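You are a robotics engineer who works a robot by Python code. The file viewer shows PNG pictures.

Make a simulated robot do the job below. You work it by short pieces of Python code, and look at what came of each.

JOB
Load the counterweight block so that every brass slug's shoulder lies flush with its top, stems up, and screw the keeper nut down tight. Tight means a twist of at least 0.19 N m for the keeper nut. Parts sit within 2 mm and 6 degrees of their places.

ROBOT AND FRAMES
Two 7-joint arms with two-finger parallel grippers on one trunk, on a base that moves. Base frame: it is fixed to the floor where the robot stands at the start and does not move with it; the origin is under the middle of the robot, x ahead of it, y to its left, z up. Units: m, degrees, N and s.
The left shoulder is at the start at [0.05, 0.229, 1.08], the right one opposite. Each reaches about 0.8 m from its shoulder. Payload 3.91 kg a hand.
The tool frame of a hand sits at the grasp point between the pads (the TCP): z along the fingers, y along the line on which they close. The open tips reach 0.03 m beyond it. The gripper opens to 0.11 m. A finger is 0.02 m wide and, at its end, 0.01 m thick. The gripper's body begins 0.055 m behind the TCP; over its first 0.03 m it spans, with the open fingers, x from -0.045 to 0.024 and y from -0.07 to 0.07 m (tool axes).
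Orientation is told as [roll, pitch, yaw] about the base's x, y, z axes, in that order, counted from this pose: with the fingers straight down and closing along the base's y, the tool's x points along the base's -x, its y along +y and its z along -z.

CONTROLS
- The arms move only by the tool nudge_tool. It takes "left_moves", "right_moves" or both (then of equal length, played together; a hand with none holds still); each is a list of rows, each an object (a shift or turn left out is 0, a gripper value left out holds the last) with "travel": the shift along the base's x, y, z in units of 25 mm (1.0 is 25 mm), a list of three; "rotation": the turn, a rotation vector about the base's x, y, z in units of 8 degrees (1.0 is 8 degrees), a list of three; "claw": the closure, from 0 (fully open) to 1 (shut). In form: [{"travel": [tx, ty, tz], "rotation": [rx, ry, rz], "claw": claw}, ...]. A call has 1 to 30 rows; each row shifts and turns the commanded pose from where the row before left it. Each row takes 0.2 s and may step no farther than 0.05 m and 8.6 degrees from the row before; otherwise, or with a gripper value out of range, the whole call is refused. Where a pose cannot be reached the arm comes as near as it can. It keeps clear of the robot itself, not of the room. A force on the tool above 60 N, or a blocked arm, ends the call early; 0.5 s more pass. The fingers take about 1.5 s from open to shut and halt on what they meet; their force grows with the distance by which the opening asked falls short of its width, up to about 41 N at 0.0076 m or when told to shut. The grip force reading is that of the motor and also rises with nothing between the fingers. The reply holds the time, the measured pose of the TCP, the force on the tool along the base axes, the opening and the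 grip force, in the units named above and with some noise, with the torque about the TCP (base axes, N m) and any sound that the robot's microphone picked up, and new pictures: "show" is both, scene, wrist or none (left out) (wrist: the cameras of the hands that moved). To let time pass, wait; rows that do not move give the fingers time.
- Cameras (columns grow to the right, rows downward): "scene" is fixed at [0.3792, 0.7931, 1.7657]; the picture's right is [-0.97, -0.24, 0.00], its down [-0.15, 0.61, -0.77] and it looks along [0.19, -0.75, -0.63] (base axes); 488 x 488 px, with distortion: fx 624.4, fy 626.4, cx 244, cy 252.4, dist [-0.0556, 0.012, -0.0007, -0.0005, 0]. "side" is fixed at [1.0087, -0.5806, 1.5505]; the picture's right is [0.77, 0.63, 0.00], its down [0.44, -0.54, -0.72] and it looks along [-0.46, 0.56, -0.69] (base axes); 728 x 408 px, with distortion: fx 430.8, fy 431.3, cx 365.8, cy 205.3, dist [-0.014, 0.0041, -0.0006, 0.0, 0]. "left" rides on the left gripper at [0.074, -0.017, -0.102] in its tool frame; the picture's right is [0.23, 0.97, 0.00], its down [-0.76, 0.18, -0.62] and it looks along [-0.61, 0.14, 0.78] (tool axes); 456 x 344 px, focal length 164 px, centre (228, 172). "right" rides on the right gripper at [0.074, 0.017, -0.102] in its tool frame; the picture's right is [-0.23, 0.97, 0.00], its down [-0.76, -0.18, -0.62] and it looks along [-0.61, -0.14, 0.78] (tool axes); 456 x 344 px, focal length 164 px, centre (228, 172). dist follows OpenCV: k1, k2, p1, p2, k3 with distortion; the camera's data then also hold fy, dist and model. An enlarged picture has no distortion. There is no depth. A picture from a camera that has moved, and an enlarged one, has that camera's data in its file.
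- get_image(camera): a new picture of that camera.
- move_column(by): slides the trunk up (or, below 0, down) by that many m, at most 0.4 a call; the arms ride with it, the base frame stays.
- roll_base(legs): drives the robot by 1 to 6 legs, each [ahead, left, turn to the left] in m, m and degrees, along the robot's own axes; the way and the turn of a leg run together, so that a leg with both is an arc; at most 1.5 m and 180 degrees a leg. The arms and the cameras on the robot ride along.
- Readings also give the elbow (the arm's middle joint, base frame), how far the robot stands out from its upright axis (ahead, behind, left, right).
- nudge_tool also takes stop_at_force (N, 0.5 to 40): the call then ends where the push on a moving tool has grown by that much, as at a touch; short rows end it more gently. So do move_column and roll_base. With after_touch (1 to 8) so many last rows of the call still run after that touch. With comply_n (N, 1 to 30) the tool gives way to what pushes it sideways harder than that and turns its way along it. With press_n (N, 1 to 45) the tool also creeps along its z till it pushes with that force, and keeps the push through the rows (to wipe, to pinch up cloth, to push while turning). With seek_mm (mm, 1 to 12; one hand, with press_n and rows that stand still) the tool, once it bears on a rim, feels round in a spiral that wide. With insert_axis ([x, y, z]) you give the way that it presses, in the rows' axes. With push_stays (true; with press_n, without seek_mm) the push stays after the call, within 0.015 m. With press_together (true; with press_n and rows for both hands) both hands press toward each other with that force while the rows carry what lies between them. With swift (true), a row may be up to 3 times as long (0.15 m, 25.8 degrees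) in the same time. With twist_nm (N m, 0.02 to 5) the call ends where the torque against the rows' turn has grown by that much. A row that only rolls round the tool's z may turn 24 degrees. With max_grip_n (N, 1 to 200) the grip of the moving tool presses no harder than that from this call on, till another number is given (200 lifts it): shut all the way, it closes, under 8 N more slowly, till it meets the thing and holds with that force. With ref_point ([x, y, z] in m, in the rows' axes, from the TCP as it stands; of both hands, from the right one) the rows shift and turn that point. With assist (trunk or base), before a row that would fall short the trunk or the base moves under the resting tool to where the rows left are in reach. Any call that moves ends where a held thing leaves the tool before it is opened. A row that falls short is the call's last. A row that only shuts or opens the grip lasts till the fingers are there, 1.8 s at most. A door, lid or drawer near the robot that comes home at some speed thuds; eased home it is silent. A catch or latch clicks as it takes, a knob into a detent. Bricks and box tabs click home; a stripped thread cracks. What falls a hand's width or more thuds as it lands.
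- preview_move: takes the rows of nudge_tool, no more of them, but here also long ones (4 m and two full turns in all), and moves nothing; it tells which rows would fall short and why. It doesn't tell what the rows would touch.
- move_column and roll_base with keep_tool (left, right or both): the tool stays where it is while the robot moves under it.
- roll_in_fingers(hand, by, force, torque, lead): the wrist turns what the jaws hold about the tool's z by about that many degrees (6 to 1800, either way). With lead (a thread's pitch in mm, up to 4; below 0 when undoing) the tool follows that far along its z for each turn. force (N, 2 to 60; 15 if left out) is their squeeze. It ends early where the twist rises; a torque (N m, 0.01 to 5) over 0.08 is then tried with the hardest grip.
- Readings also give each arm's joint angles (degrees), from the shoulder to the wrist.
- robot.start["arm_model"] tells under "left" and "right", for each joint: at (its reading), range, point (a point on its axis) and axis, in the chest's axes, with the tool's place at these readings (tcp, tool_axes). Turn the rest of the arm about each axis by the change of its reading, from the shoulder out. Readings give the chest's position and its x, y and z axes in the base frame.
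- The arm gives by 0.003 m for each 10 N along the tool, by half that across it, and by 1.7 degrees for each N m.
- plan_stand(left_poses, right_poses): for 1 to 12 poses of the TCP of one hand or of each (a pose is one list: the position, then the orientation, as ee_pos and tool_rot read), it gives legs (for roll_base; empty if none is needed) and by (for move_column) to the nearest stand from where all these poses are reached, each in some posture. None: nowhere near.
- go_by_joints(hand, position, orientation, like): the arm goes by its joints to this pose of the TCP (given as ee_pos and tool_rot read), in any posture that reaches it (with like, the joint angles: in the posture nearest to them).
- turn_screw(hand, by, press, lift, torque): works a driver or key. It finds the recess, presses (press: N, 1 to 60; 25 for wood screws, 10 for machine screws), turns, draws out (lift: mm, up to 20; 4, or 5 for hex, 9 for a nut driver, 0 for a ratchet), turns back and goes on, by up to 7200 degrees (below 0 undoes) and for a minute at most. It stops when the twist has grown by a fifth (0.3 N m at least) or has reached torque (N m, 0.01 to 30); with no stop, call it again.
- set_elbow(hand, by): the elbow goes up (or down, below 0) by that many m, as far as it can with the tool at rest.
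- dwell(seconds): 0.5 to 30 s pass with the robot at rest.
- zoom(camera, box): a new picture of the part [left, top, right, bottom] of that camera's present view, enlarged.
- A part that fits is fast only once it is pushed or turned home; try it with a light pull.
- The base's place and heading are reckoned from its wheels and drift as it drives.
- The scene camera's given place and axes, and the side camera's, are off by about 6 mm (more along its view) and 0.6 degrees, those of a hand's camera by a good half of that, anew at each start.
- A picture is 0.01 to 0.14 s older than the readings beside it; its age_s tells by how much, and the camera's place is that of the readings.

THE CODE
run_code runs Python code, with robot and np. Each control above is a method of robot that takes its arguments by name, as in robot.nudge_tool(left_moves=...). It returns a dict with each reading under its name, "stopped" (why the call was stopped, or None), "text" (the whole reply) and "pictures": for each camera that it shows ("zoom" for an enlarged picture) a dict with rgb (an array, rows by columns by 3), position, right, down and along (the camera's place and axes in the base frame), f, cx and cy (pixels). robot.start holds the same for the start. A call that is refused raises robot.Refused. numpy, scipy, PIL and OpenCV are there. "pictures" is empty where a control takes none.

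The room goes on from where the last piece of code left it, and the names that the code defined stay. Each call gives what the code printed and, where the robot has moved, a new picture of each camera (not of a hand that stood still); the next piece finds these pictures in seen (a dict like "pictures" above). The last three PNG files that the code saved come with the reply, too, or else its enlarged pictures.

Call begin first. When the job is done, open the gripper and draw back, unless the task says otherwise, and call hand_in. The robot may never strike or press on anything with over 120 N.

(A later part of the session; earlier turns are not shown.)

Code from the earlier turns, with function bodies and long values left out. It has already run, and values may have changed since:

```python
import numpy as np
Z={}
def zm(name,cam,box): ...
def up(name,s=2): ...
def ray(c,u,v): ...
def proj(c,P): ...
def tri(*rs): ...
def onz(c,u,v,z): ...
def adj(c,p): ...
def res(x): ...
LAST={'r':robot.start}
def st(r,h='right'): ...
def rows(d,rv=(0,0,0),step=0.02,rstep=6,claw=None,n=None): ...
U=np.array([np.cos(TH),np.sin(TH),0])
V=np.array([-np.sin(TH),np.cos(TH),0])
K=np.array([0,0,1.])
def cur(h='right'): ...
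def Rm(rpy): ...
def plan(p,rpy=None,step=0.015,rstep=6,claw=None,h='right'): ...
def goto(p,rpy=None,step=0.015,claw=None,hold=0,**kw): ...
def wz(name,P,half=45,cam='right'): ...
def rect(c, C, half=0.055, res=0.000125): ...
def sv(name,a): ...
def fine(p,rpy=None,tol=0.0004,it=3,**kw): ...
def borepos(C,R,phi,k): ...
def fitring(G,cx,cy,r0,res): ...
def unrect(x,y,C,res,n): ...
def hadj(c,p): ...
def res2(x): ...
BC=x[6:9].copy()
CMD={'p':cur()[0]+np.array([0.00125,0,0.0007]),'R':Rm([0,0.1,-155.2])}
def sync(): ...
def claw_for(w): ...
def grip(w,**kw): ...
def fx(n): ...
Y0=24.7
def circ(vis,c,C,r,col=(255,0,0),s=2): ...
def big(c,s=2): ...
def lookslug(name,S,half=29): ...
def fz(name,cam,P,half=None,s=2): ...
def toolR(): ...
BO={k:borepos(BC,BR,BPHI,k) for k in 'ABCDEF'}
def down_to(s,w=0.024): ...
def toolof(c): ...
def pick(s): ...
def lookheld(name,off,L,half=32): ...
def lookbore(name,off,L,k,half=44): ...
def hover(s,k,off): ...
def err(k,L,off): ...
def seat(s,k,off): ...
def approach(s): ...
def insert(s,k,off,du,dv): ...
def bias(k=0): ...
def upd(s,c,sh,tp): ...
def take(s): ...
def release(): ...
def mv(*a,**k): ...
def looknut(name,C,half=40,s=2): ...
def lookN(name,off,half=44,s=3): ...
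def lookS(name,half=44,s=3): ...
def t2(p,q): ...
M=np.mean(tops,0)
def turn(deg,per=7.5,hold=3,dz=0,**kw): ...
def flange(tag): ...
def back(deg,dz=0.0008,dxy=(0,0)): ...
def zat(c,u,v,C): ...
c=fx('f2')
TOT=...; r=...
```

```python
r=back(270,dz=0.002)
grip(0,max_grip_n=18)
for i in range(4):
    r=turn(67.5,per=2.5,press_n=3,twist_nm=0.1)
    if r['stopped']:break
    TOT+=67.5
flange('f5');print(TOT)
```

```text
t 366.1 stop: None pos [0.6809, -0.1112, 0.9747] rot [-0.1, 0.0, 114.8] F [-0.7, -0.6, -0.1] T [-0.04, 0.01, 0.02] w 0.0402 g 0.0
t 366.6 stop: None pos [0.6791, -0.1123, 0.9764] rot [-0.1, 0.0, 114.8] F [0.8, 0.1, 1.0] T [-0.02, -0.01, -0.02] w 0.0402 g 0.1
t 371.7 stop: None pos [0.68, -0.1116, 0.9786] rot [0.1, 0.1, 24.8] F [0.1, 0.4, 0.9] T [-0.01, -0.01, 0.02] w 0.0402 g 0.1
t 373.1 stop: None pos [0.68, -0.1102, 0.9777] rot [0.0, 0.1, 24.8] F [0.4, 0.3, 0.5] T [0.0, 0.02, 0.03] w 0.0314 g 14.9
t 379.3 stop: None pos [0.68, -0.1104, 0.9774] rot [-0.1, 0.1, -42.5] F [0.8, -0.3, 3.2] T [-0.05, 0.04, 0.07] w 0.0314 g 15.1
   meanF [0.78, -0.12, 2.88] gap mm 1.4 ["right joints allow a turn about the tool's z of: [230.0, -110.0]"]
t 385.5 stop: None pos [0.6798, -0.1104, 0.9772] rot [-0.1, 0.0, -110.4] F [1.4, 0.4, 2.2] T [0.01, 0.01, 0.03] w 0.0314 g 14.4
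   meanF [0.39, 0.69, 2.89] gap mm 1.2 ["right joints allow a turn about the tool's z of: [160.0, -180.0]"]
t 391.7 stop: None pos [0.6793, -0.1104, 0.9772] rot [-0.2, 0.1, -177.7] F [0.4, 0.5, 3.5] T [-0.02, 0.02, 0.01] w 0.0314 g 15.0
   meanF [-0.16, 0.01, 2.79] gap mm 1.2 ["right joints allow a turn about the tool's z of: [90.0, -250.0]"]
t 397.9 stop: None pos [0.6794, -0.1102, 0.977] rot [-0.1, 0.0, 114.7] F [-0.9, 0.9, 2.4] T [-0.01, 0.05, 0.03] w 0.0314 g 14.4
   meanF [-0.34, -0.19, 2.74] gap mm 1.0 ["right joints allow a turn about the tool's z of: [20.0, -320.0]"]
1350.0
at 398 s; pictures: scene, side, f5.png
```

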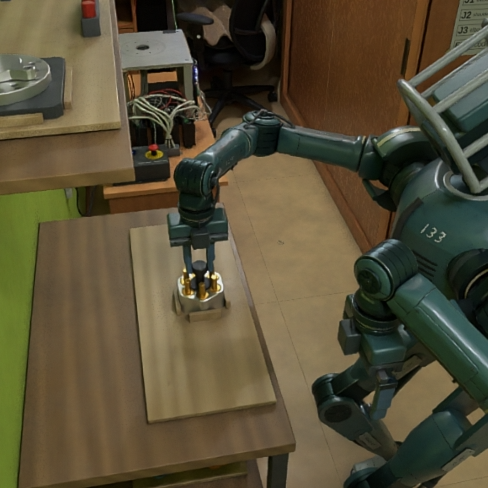

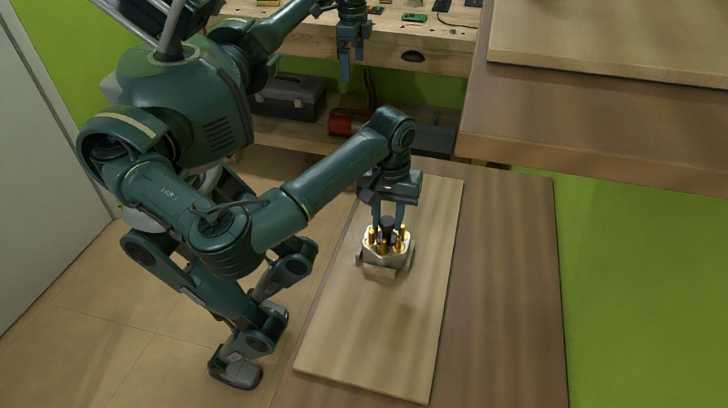

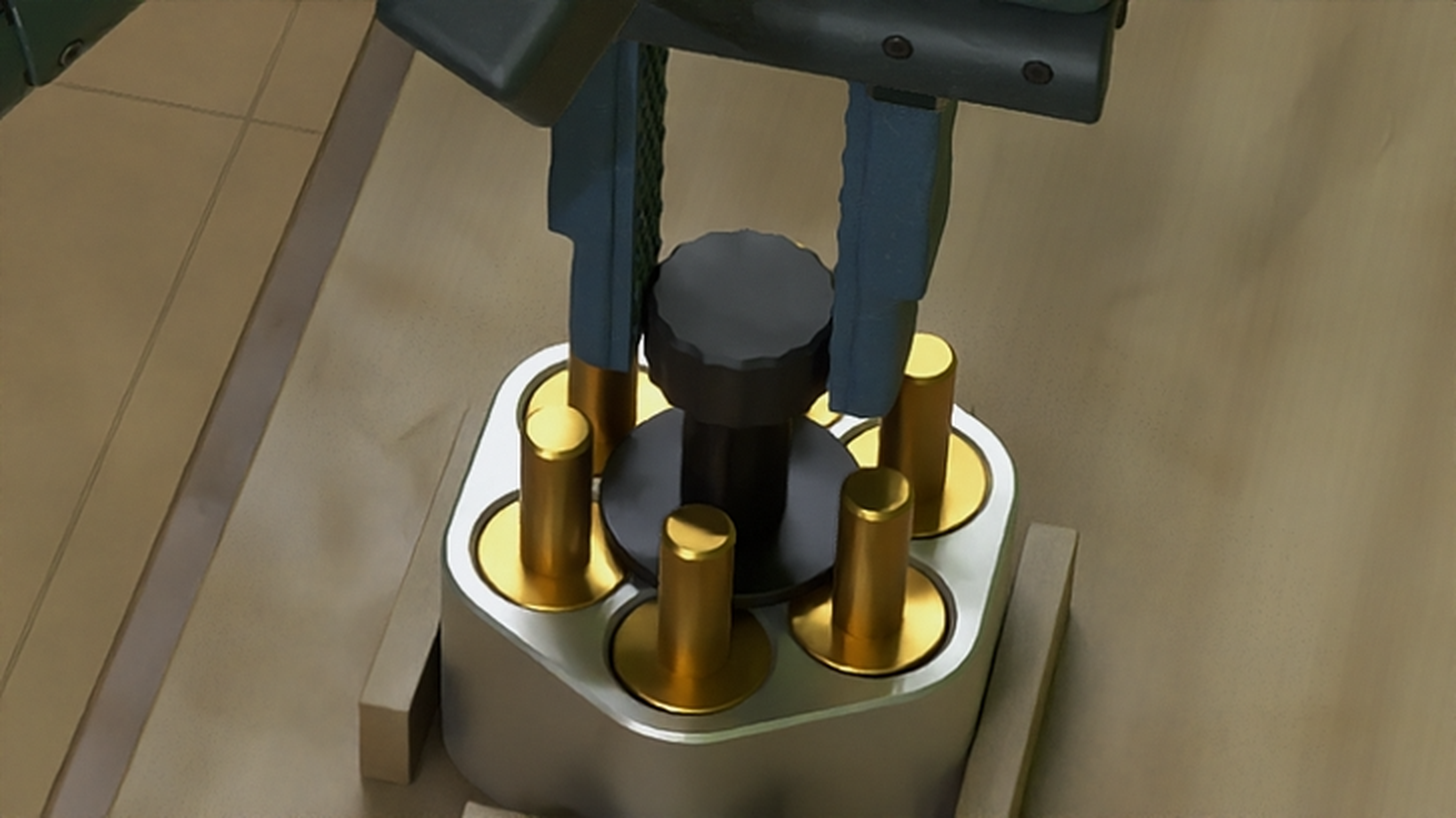

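```python
print(LAST['r']['right_elbow'],LAST['r']['right_joint angles'])
r=back(270,dz=0.002)
grip(0,max_grip_n=18)
for i in range(4):
    r=turn(67.5,per=2.5,press_n=3,twist_nm=0.1)
    if r['stopped']:break
    TOT+=67.5
print(r['text'])
flange('f6');print(TOT)
```

```text
[0.6214, -0.3983, 1.1065] [94.9, 30.1, -81.6, 87.2, -86.3, 101.0, 147.7]
t 398.9 stop: None pos [0.6808, -0.1112, 0.9757] rot [-0.1, 0.0, 114.7] F [-0.4, 0.0, 0.0] T [0.03, -0.01, -0.02] w 0.0402 g 0.2
t 399.5 stop: None pos [0.6803, -0.1118, 0.9772] rot [-0.1, 0.0, 114.7] F [0.4, -0.1, -0.7] T [0.01, -0.04, -0.01] w 0.0402 g 0.1
t 404.5 stop: None pos [0.6806, -0.1106, 0.9761] rot [-0.1, 0.1, 24.9] F [0.2, 0.5, -0.6] T [0.06, -0.02, 0.02] w 0.0402 g 0.0
t 405.9 stop: None pos [0.6801, -0.1113, 0.9773] rot [-0.1, -0.1, 24.7] F [-0.6, 0.0, -0.6] T [0.0, 0.02, 0.01] w 0.0312 g 15.2
t 412.0 stop: stopped in row 27 (right hand): the torque grew by the amount asked; the commanded pose is now the measured one pos [0.6801, -0.1116, 0.9771] rot [0.0, 0.1, -40.7] F [0.4, 0.3, 0.6] T [0.0, 0.03, -0.11] w 0.0312 g 15.4
   meanF None gap mm 1.1 ["right joints allow a turn about the tool's z of: [230.0, -110.0]", 'stopped in row 27 (right hand): the torque grew by the amount asked; the commanded pose is now the measured one']
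clock: 412.0
left_ee_pos: [0.3412, 0.185, 1.0764]
left_tool_rot: [0.0, 0.0, 24.7]
left_wrist_force: [-0.1, -0.1, -0.3]
left_ft_torque: [0.04, 0.01, 0.0]
left_grip_width: 0.11
left_grasp_force: 0.1
left_joint angles: [125.2, 68.4, -89.3, 122.0, -60.0, 110.5, -120.7]
left_elbow: [0.1012, 0.3267, 1.1506]
right_ee_pos: [0.6801, -0.1116, 0.9771]
right_tool_rot: [0.0, 0.1, -40.7]
right_wrist_force: [0.4, 0.3, 0.6]
right_ft_torque: [0.0, 0.03, -0.11]
right_grip_width: 0.0312
right_grasp_force: 15.4
right_joint angles: [95.7, 30.0, -81.8, 86.8, -85.6, 101.3, -57.0]
right_elbow: [0.6238, -0.3971, 1.1079]
right joints allow a turn about the tool's z of: [230.0, -110.0]
trunk travel left (down, up): [-0.296, 0.207]
robot x, y, heading: [0.1705, -0.2052, 24.7]
stands out: [0.562, 0.295, 0.572, 0.433]
chest position: [0.1701, -0.2017, 1.0761]
chest axes: [[0.9089, 0.417, 0.0], [-0.417, 0.9089, 0.0], [0.0, 0.0, 1.0]]
stopped in row 27 (right hand): the torque grew by the amount asked; the commanded pose is now the measured one
1350.0
at 412 s; pictures: scene, right, side, f6.png
```

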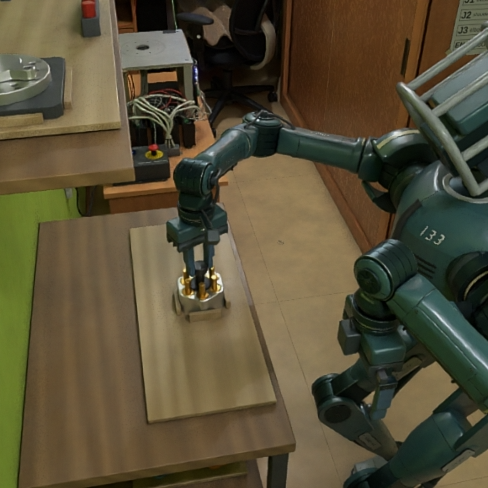

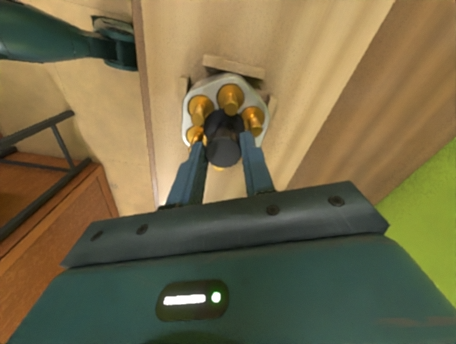

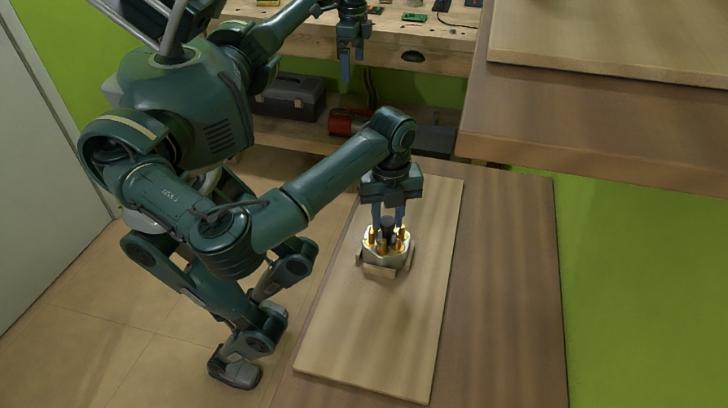

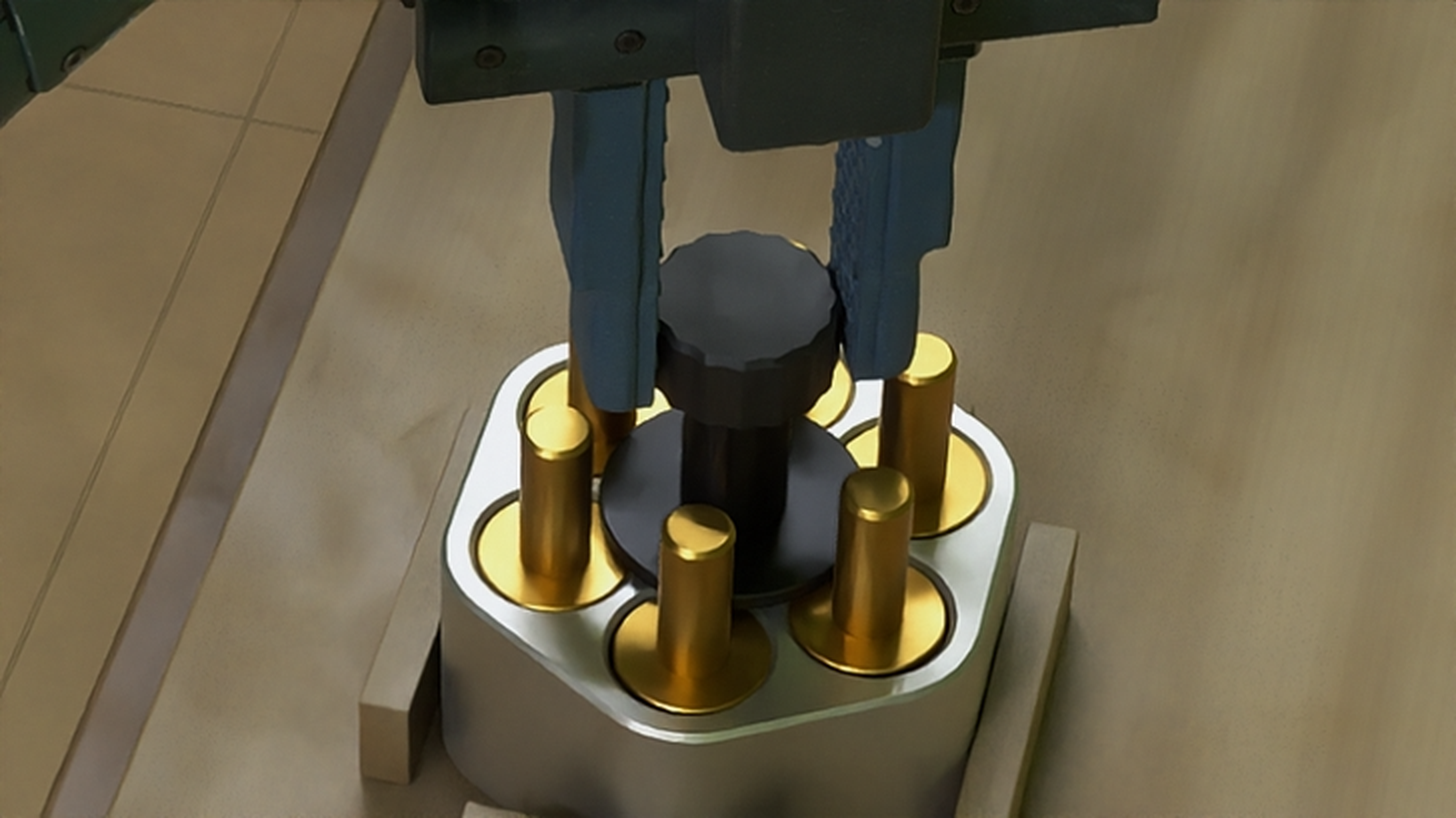

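```python
def tq(n=4):
    T_=[]
    for i in range(n):
        r=robot.nudge_tool(right_moves=[{}]);T_.append(r['right_ft_torque'][2])
    LAST['r']=r
    return float(np.mean(T_)),r
print(tq()[0])
grip(0,max_grip_n=32)
print(tq()[0])
for i in range(14):
    r=robot.nudge_tool(right_moves=rows([0,0,0],[0,0,-1.0],n=2)+[{}])
    t_,r2=tq(3)
    snd=[l for l in r['text'].split('\n') if not l.startswith(('left','right','clock','trunk','robot x','stands','chest'))]
    print(i,'yaw',r2['right_tool_rot'][2],'Tz end',r['right_ft_torque'][2],'Tz',round(t_,3),'F',r2['right_wrist_force'],'w',r2['right_grip_width'],snd)
    if t_>0.2 or r['stopped']:break
flange('f7');
```

```text
-0.12
t 413.8 stop: None pos [0.6801, -0.1116, 0.9771] rot [0.0, 0.0, -40.3] F [-0.8, -0.1, -0.5] T [0.01, -0.01, 0.06] w 0.0309 g 31.9
0.0225
0 yaw -41.2 Tz end 0.09 Tz 0.11 F [-0.1, -0.4, 0.6] w 0.0309 []
1 yaw -42.2 Tz end 0.12 Tz 0.117 F [0.8, -0.4, 2.3] w 0.0309 []
2 yaw -43.1 Tz end 0.14 Tz 0.14 F [0.2, 0.4, 0.0] w 0.0309 []
3 yaw -44.2 Tz end 0.13 Tz 0.133 F [0.4, 0.4, 0.5] w 0.0309 []
4 yaw -45.0 Tz end 0.17 Tz 0.163 F [0.5, -1.2, -0.1] w 0.0309 []
5 yaw -46.3 Tz end 0.16 Tz 0.173 F [0.3, -0.9, 0.4] w 0.0309 []
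6 yaw -46.9 Tz end 0.19 Tz 0.2 F [0.0, 0.8, -0.8] w 0.0309 []
at 426 s; pictures: scene, right, side, f7.png
```

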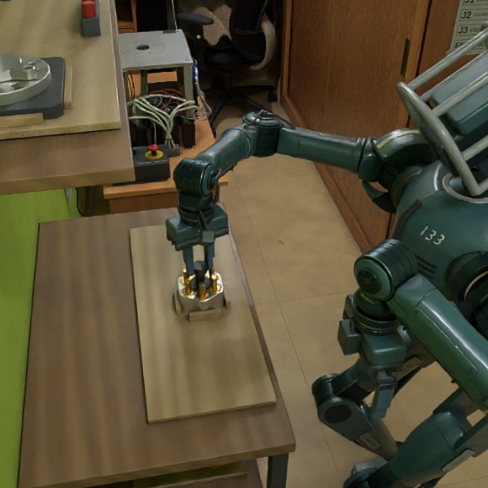

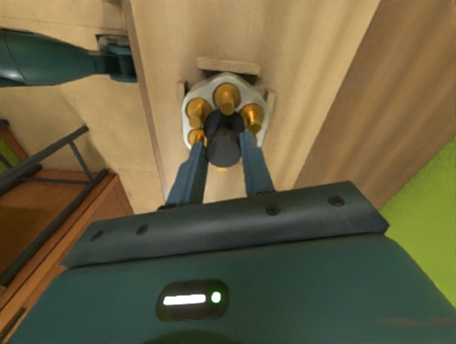

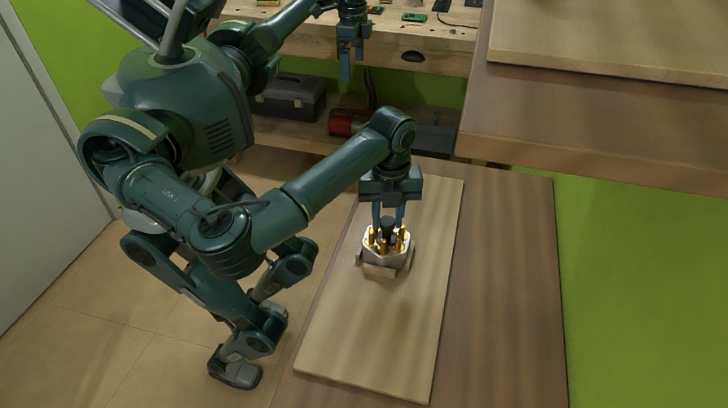

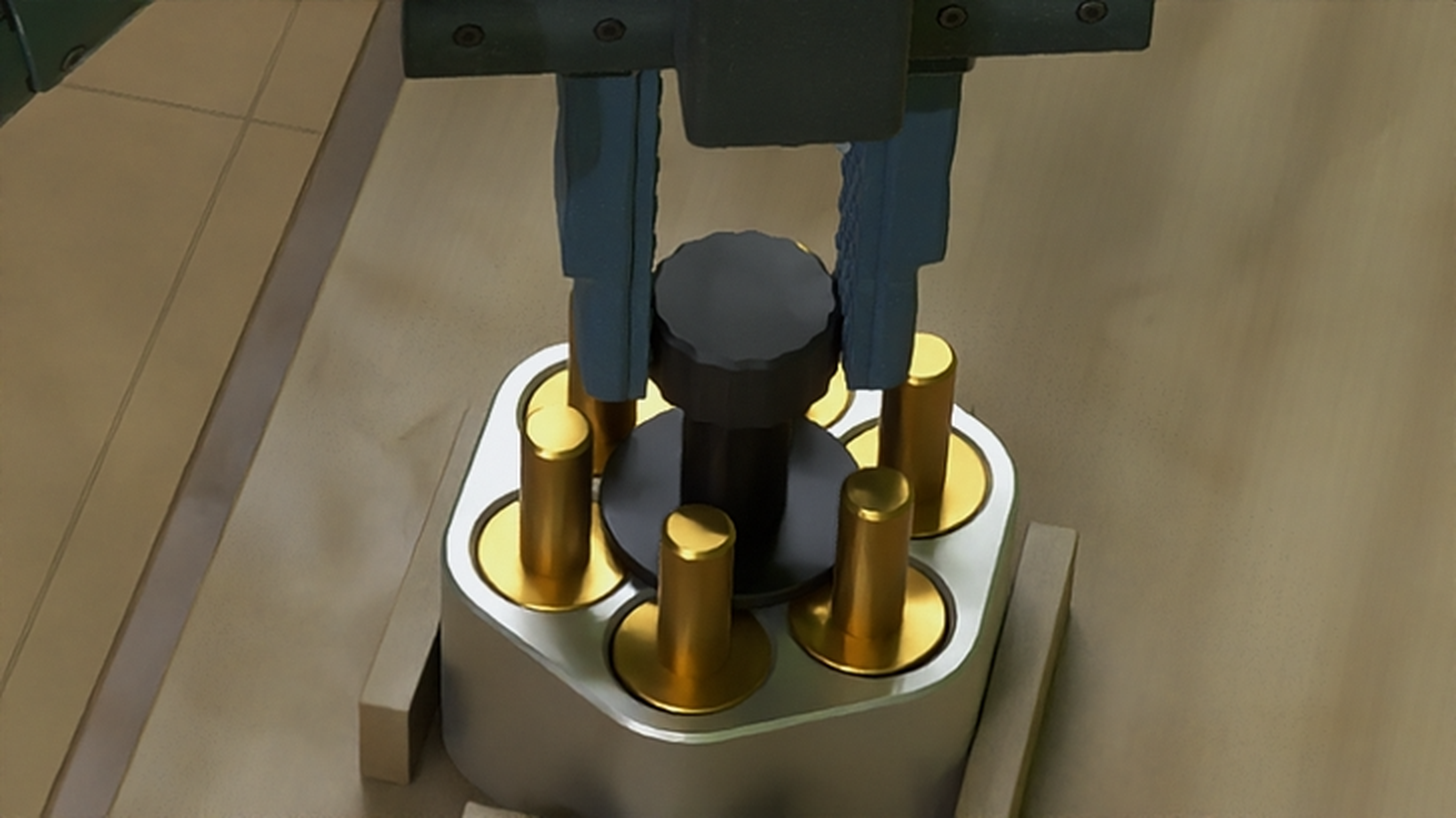

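```python
for i in range(12):
    r=robot.nudge_tool(right_moves=rows([0,0,0],[0,0,-1.0],n=2)+[{}])
    t_,r2=tq(4)
    snd=[l for l in r['text'].split('\n') if not l.startswith(('left','right','clock','trunk','robot x','stands','chest'))]
    print(i,'yaw',r2['right_tool_rot'][2],'Tz end',r['right_ft_torque'][2],'Tz',round(t_,3),'F',r2['right_wrist_force'],'w',r2['right_grip_width'],snd)
    if t_>0.29 or r['stopped'] or snd:break
print('held',tq(8)[0])
flange('f8');
```

```text
0 yaw -48.2 Tz end 0.22 Tz 0.19 F [-0.5, 0.0, -0.5] w 0.0309 []
1 yaw -48.8 Tz end 0.23 Tz 0.223 F [0.0, 2.2, 0.1] w 0.0309 []
2 yaw -49.9 Tz end 0.22 Tz 0.2 F [1.7, 0.4, -0.7] w 0.0309 []
3 yaw -51.1 Tz end 0.24 Tz 0.225 F [0.2, -0.3, -0.2] w 0.0309 []
4 yaw -52.1 Tz end 0.28 Tz 0.255 F [0.3, 0.1, -0.3] w 0.0309 []
5 yaw -53.0 Tz end 0.26 Tz 0.24 F [0.9, -0.4, -1.0] w 0.0309 []
6 yaw -53.9 Tz end 0.31 Tz 0.273 F [1.3, -0.1, -0.4] w 0.0309 []
7 yaw -54.8 Tz end 0.3 Tz 0.298 F [0.3, -2.4, 0.3] w 0.0309 []
held 0.2625
at 444 s; pictures: scene, right, side, f8.png
```

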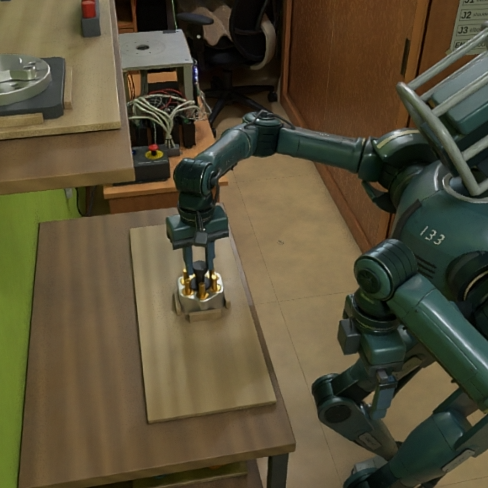

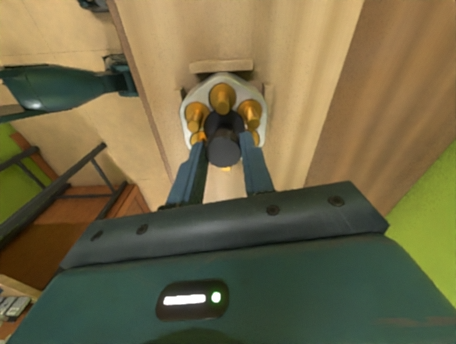

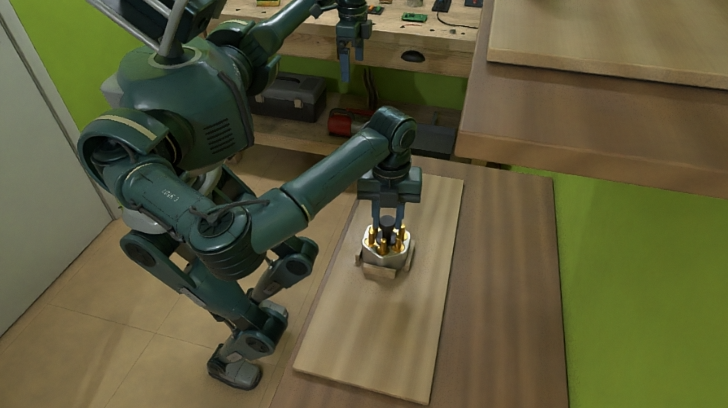

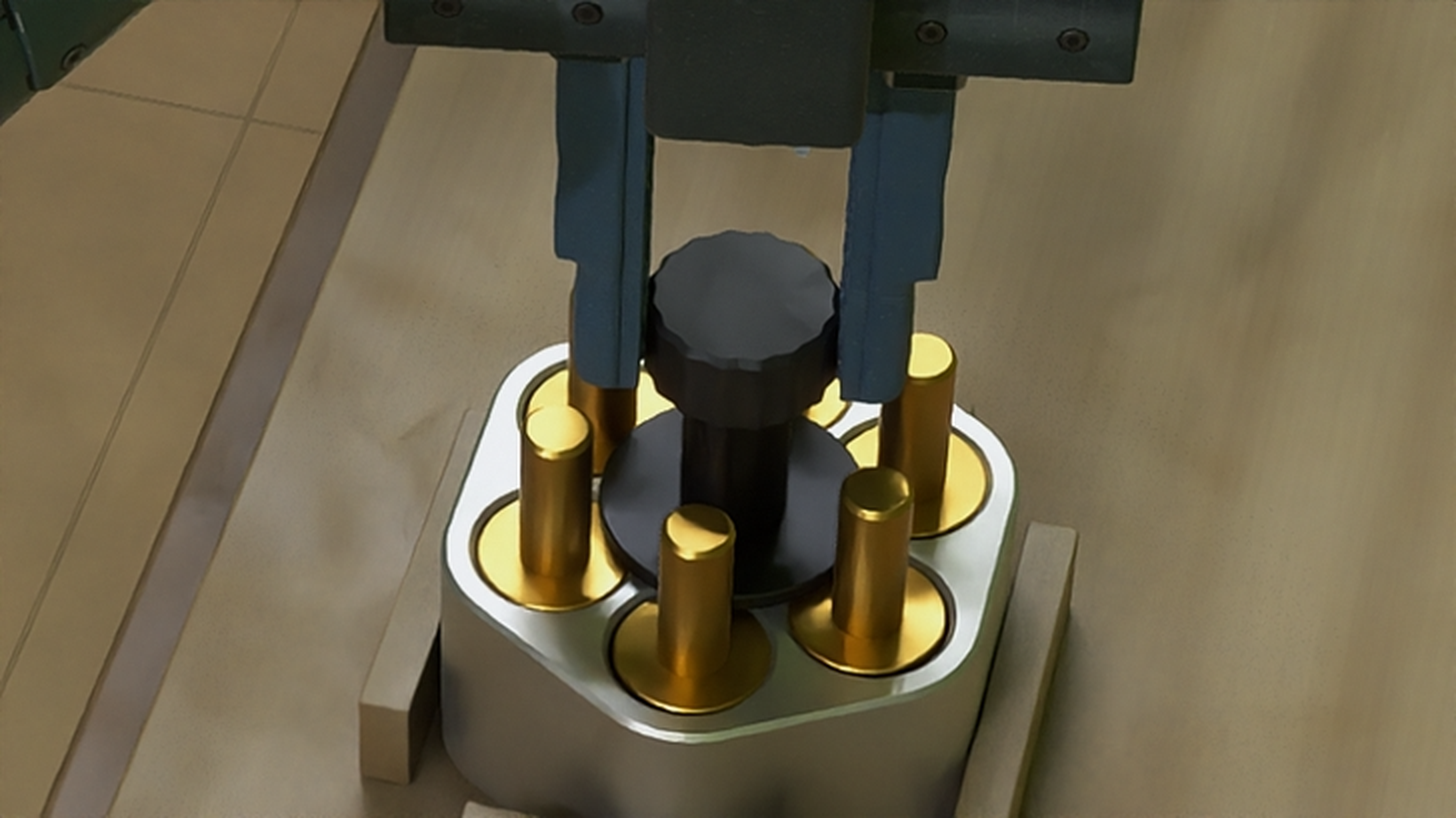

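```python
r=grip(0.05);print('Tz free',tq(4)[0])
sync()
p=CMD['p'].copy();p[2]=1.03
mv(p,step=0.008,stop_at_force=6)
p=p-0.13*U-0.05*V;p[2]=1.05
mv(p,Y0,claw=0.0,step=0.012)
fz('e_sc','scene',BC+K*0.02);c=fz('e_si','side',BC+K*0.02)
vis=big(Z['e_si'])
for k in BO:
    q=BO[k]+(M-K*0.03-BC)
    circ(vis,c,q+K*0.03,0.005)
sv('e_si',vis)
r=st(robot.dwell(seconds=1));print(r['text'])
```

```text
t 444.9 stop: None pos [0.6798, -0.1109, 0.9771] rot [-0.1, 0.0, -55.5] F [0.3, -0.5, 0.0] T [0.01, 0.02, -0.02] w 0.0499 g 0.0
Tz free -0.0125
t 448.8 stop: None pos [0.6809, -0.1113, 1.0297] rot [-0.1, 0.0, -55.5] F [0.8, -0.8, 0.1] T [0.02, 0.0, -0.03] w 0.0499 g 0.1
   err mm [ 1.1 -0.3 -0.3] meanF [-0.19, -0.08, -0.13]
t 452.2 stop: None pos [0.5825, -0.2086, 1.0489] rot [0.1, 0.0, 24.8] F [-0.8, -0.5, 0.1] T [0.0, -0.02, -0.01] w 0.1098 g 0.1
   err mm [-0.1  2.1 -1.1] meanF [-0.19, 0.38, -0.17]
t 453.2 stop: None pos [0.5826, -0.2085, 1.0488] rot [0.0, 0.0, 24.6] F [0.9, -0.5, -0.5] T [-0.02, 0.01, 0.03] w 0.1098 g 0.1
clock: 453.2
left_ee_pos: [0.3412, 0.1849, 1.0764]
left_tool_rot: [0.0, 0.0, 24.7]
left_wrist_force: [0.0, 0.0, -0.2]
left_mean force: [0.16, 0.15, 0.21]
left_ft_torque: [0.02, -0.01, -0.02]
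left_grip_width: 0.11
left_grasp_force: 0.0
left_joint angles: [125.1, 68.4, -89.3, 122.1, -60.0, 110.4, -120.7]
left_elbow: [0.1021, 0.3285, 1.154]
right_ee_pos: [0.5826, -0.2085, 1.0488]
right_tool_rot: [0.0, 0.0, 24.6]
right_wrist_force: [0.9, -0.5, -0.5]
right_mean force: [0.17, 0.17, 0.0]
right_ft_torque: [-0.02, 0.01, 0.03]
right_grip_width: 0.1098
right_grasp_force: 0.1
right_joint angles: [110.0, 47.6, -81.7, 114.5, -67.5, 104.7, -109.2]
right_elbow: [0.5911, -0.4957, 1.1534]
trunk travel left (down, up): [-0.296, 0.207]
robot x, y, heading: [0.1705, -0.2052, 24.7]
stands out: [0.416, 0.295, 0.572, 0.507]
chest position: [0.1701, -0.2017, 1.0763]
chest axes: [[0.9089, 0.417, 0.0], [-0.417, 0.9089, 0.0], [0.0, 0.0, 1.0]]
at 453 s; pictures: scene, right, side, e_sc.png, e_si.png
```

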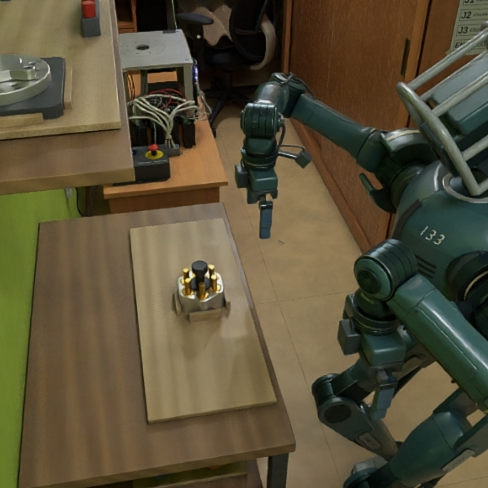

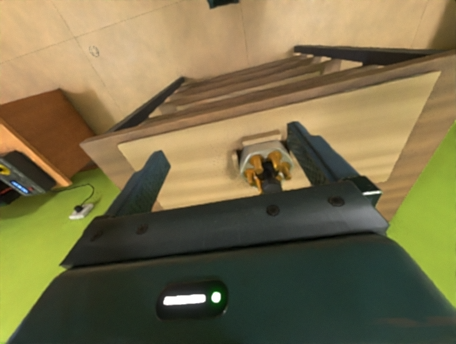

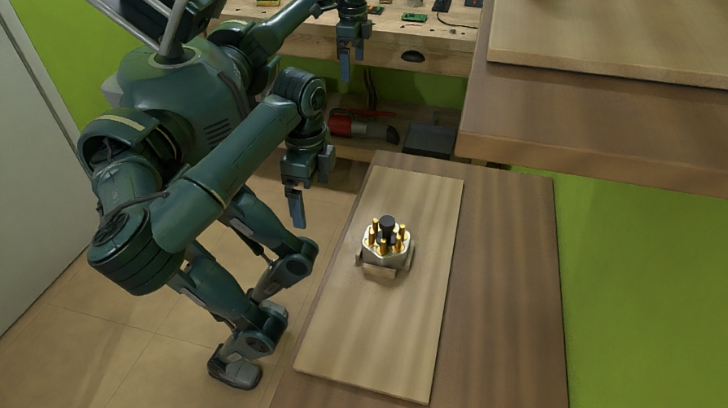

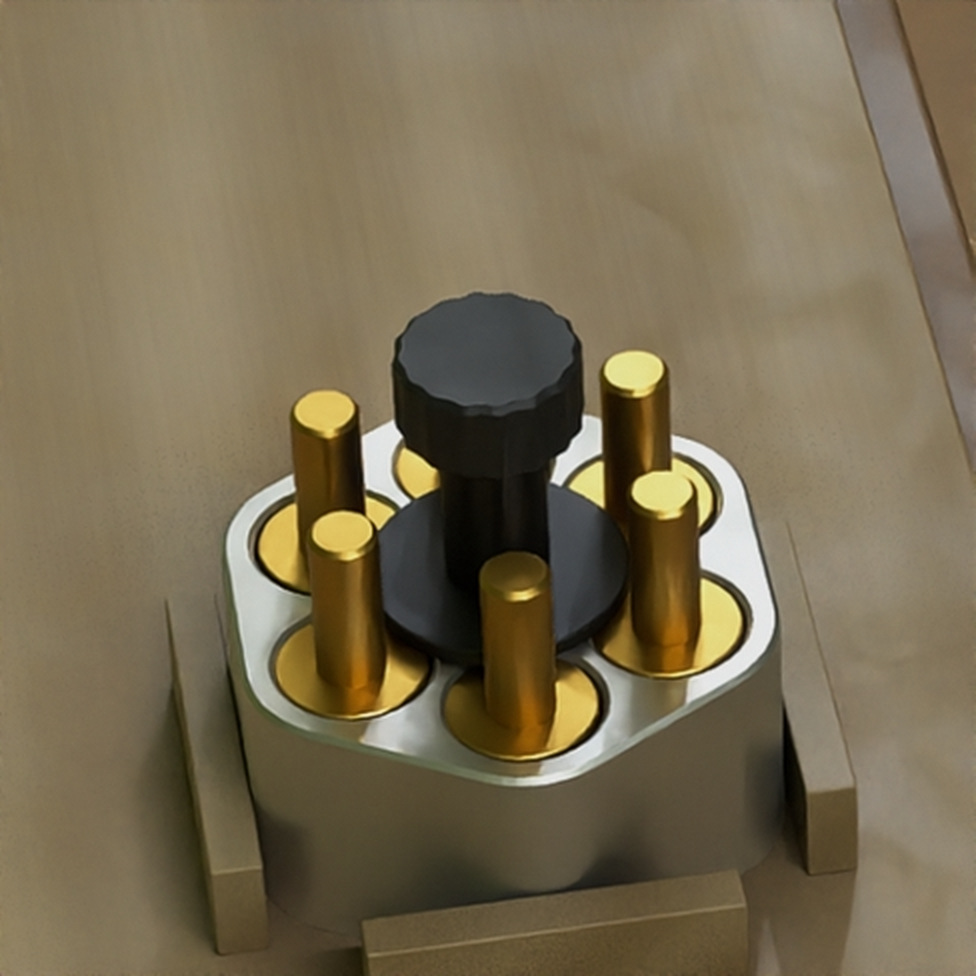

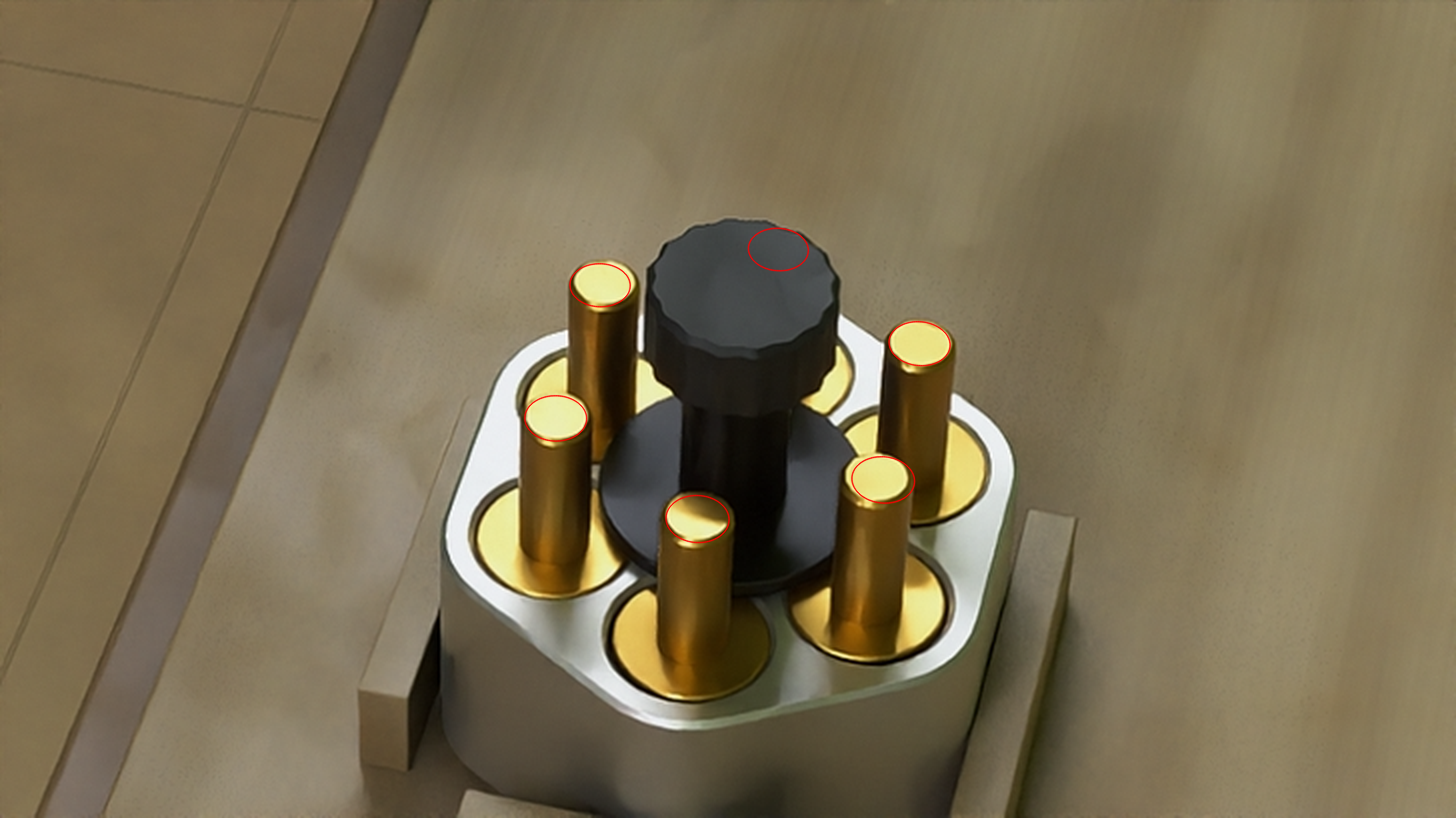

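Request:
hand_in()

```text
Handed in.
```

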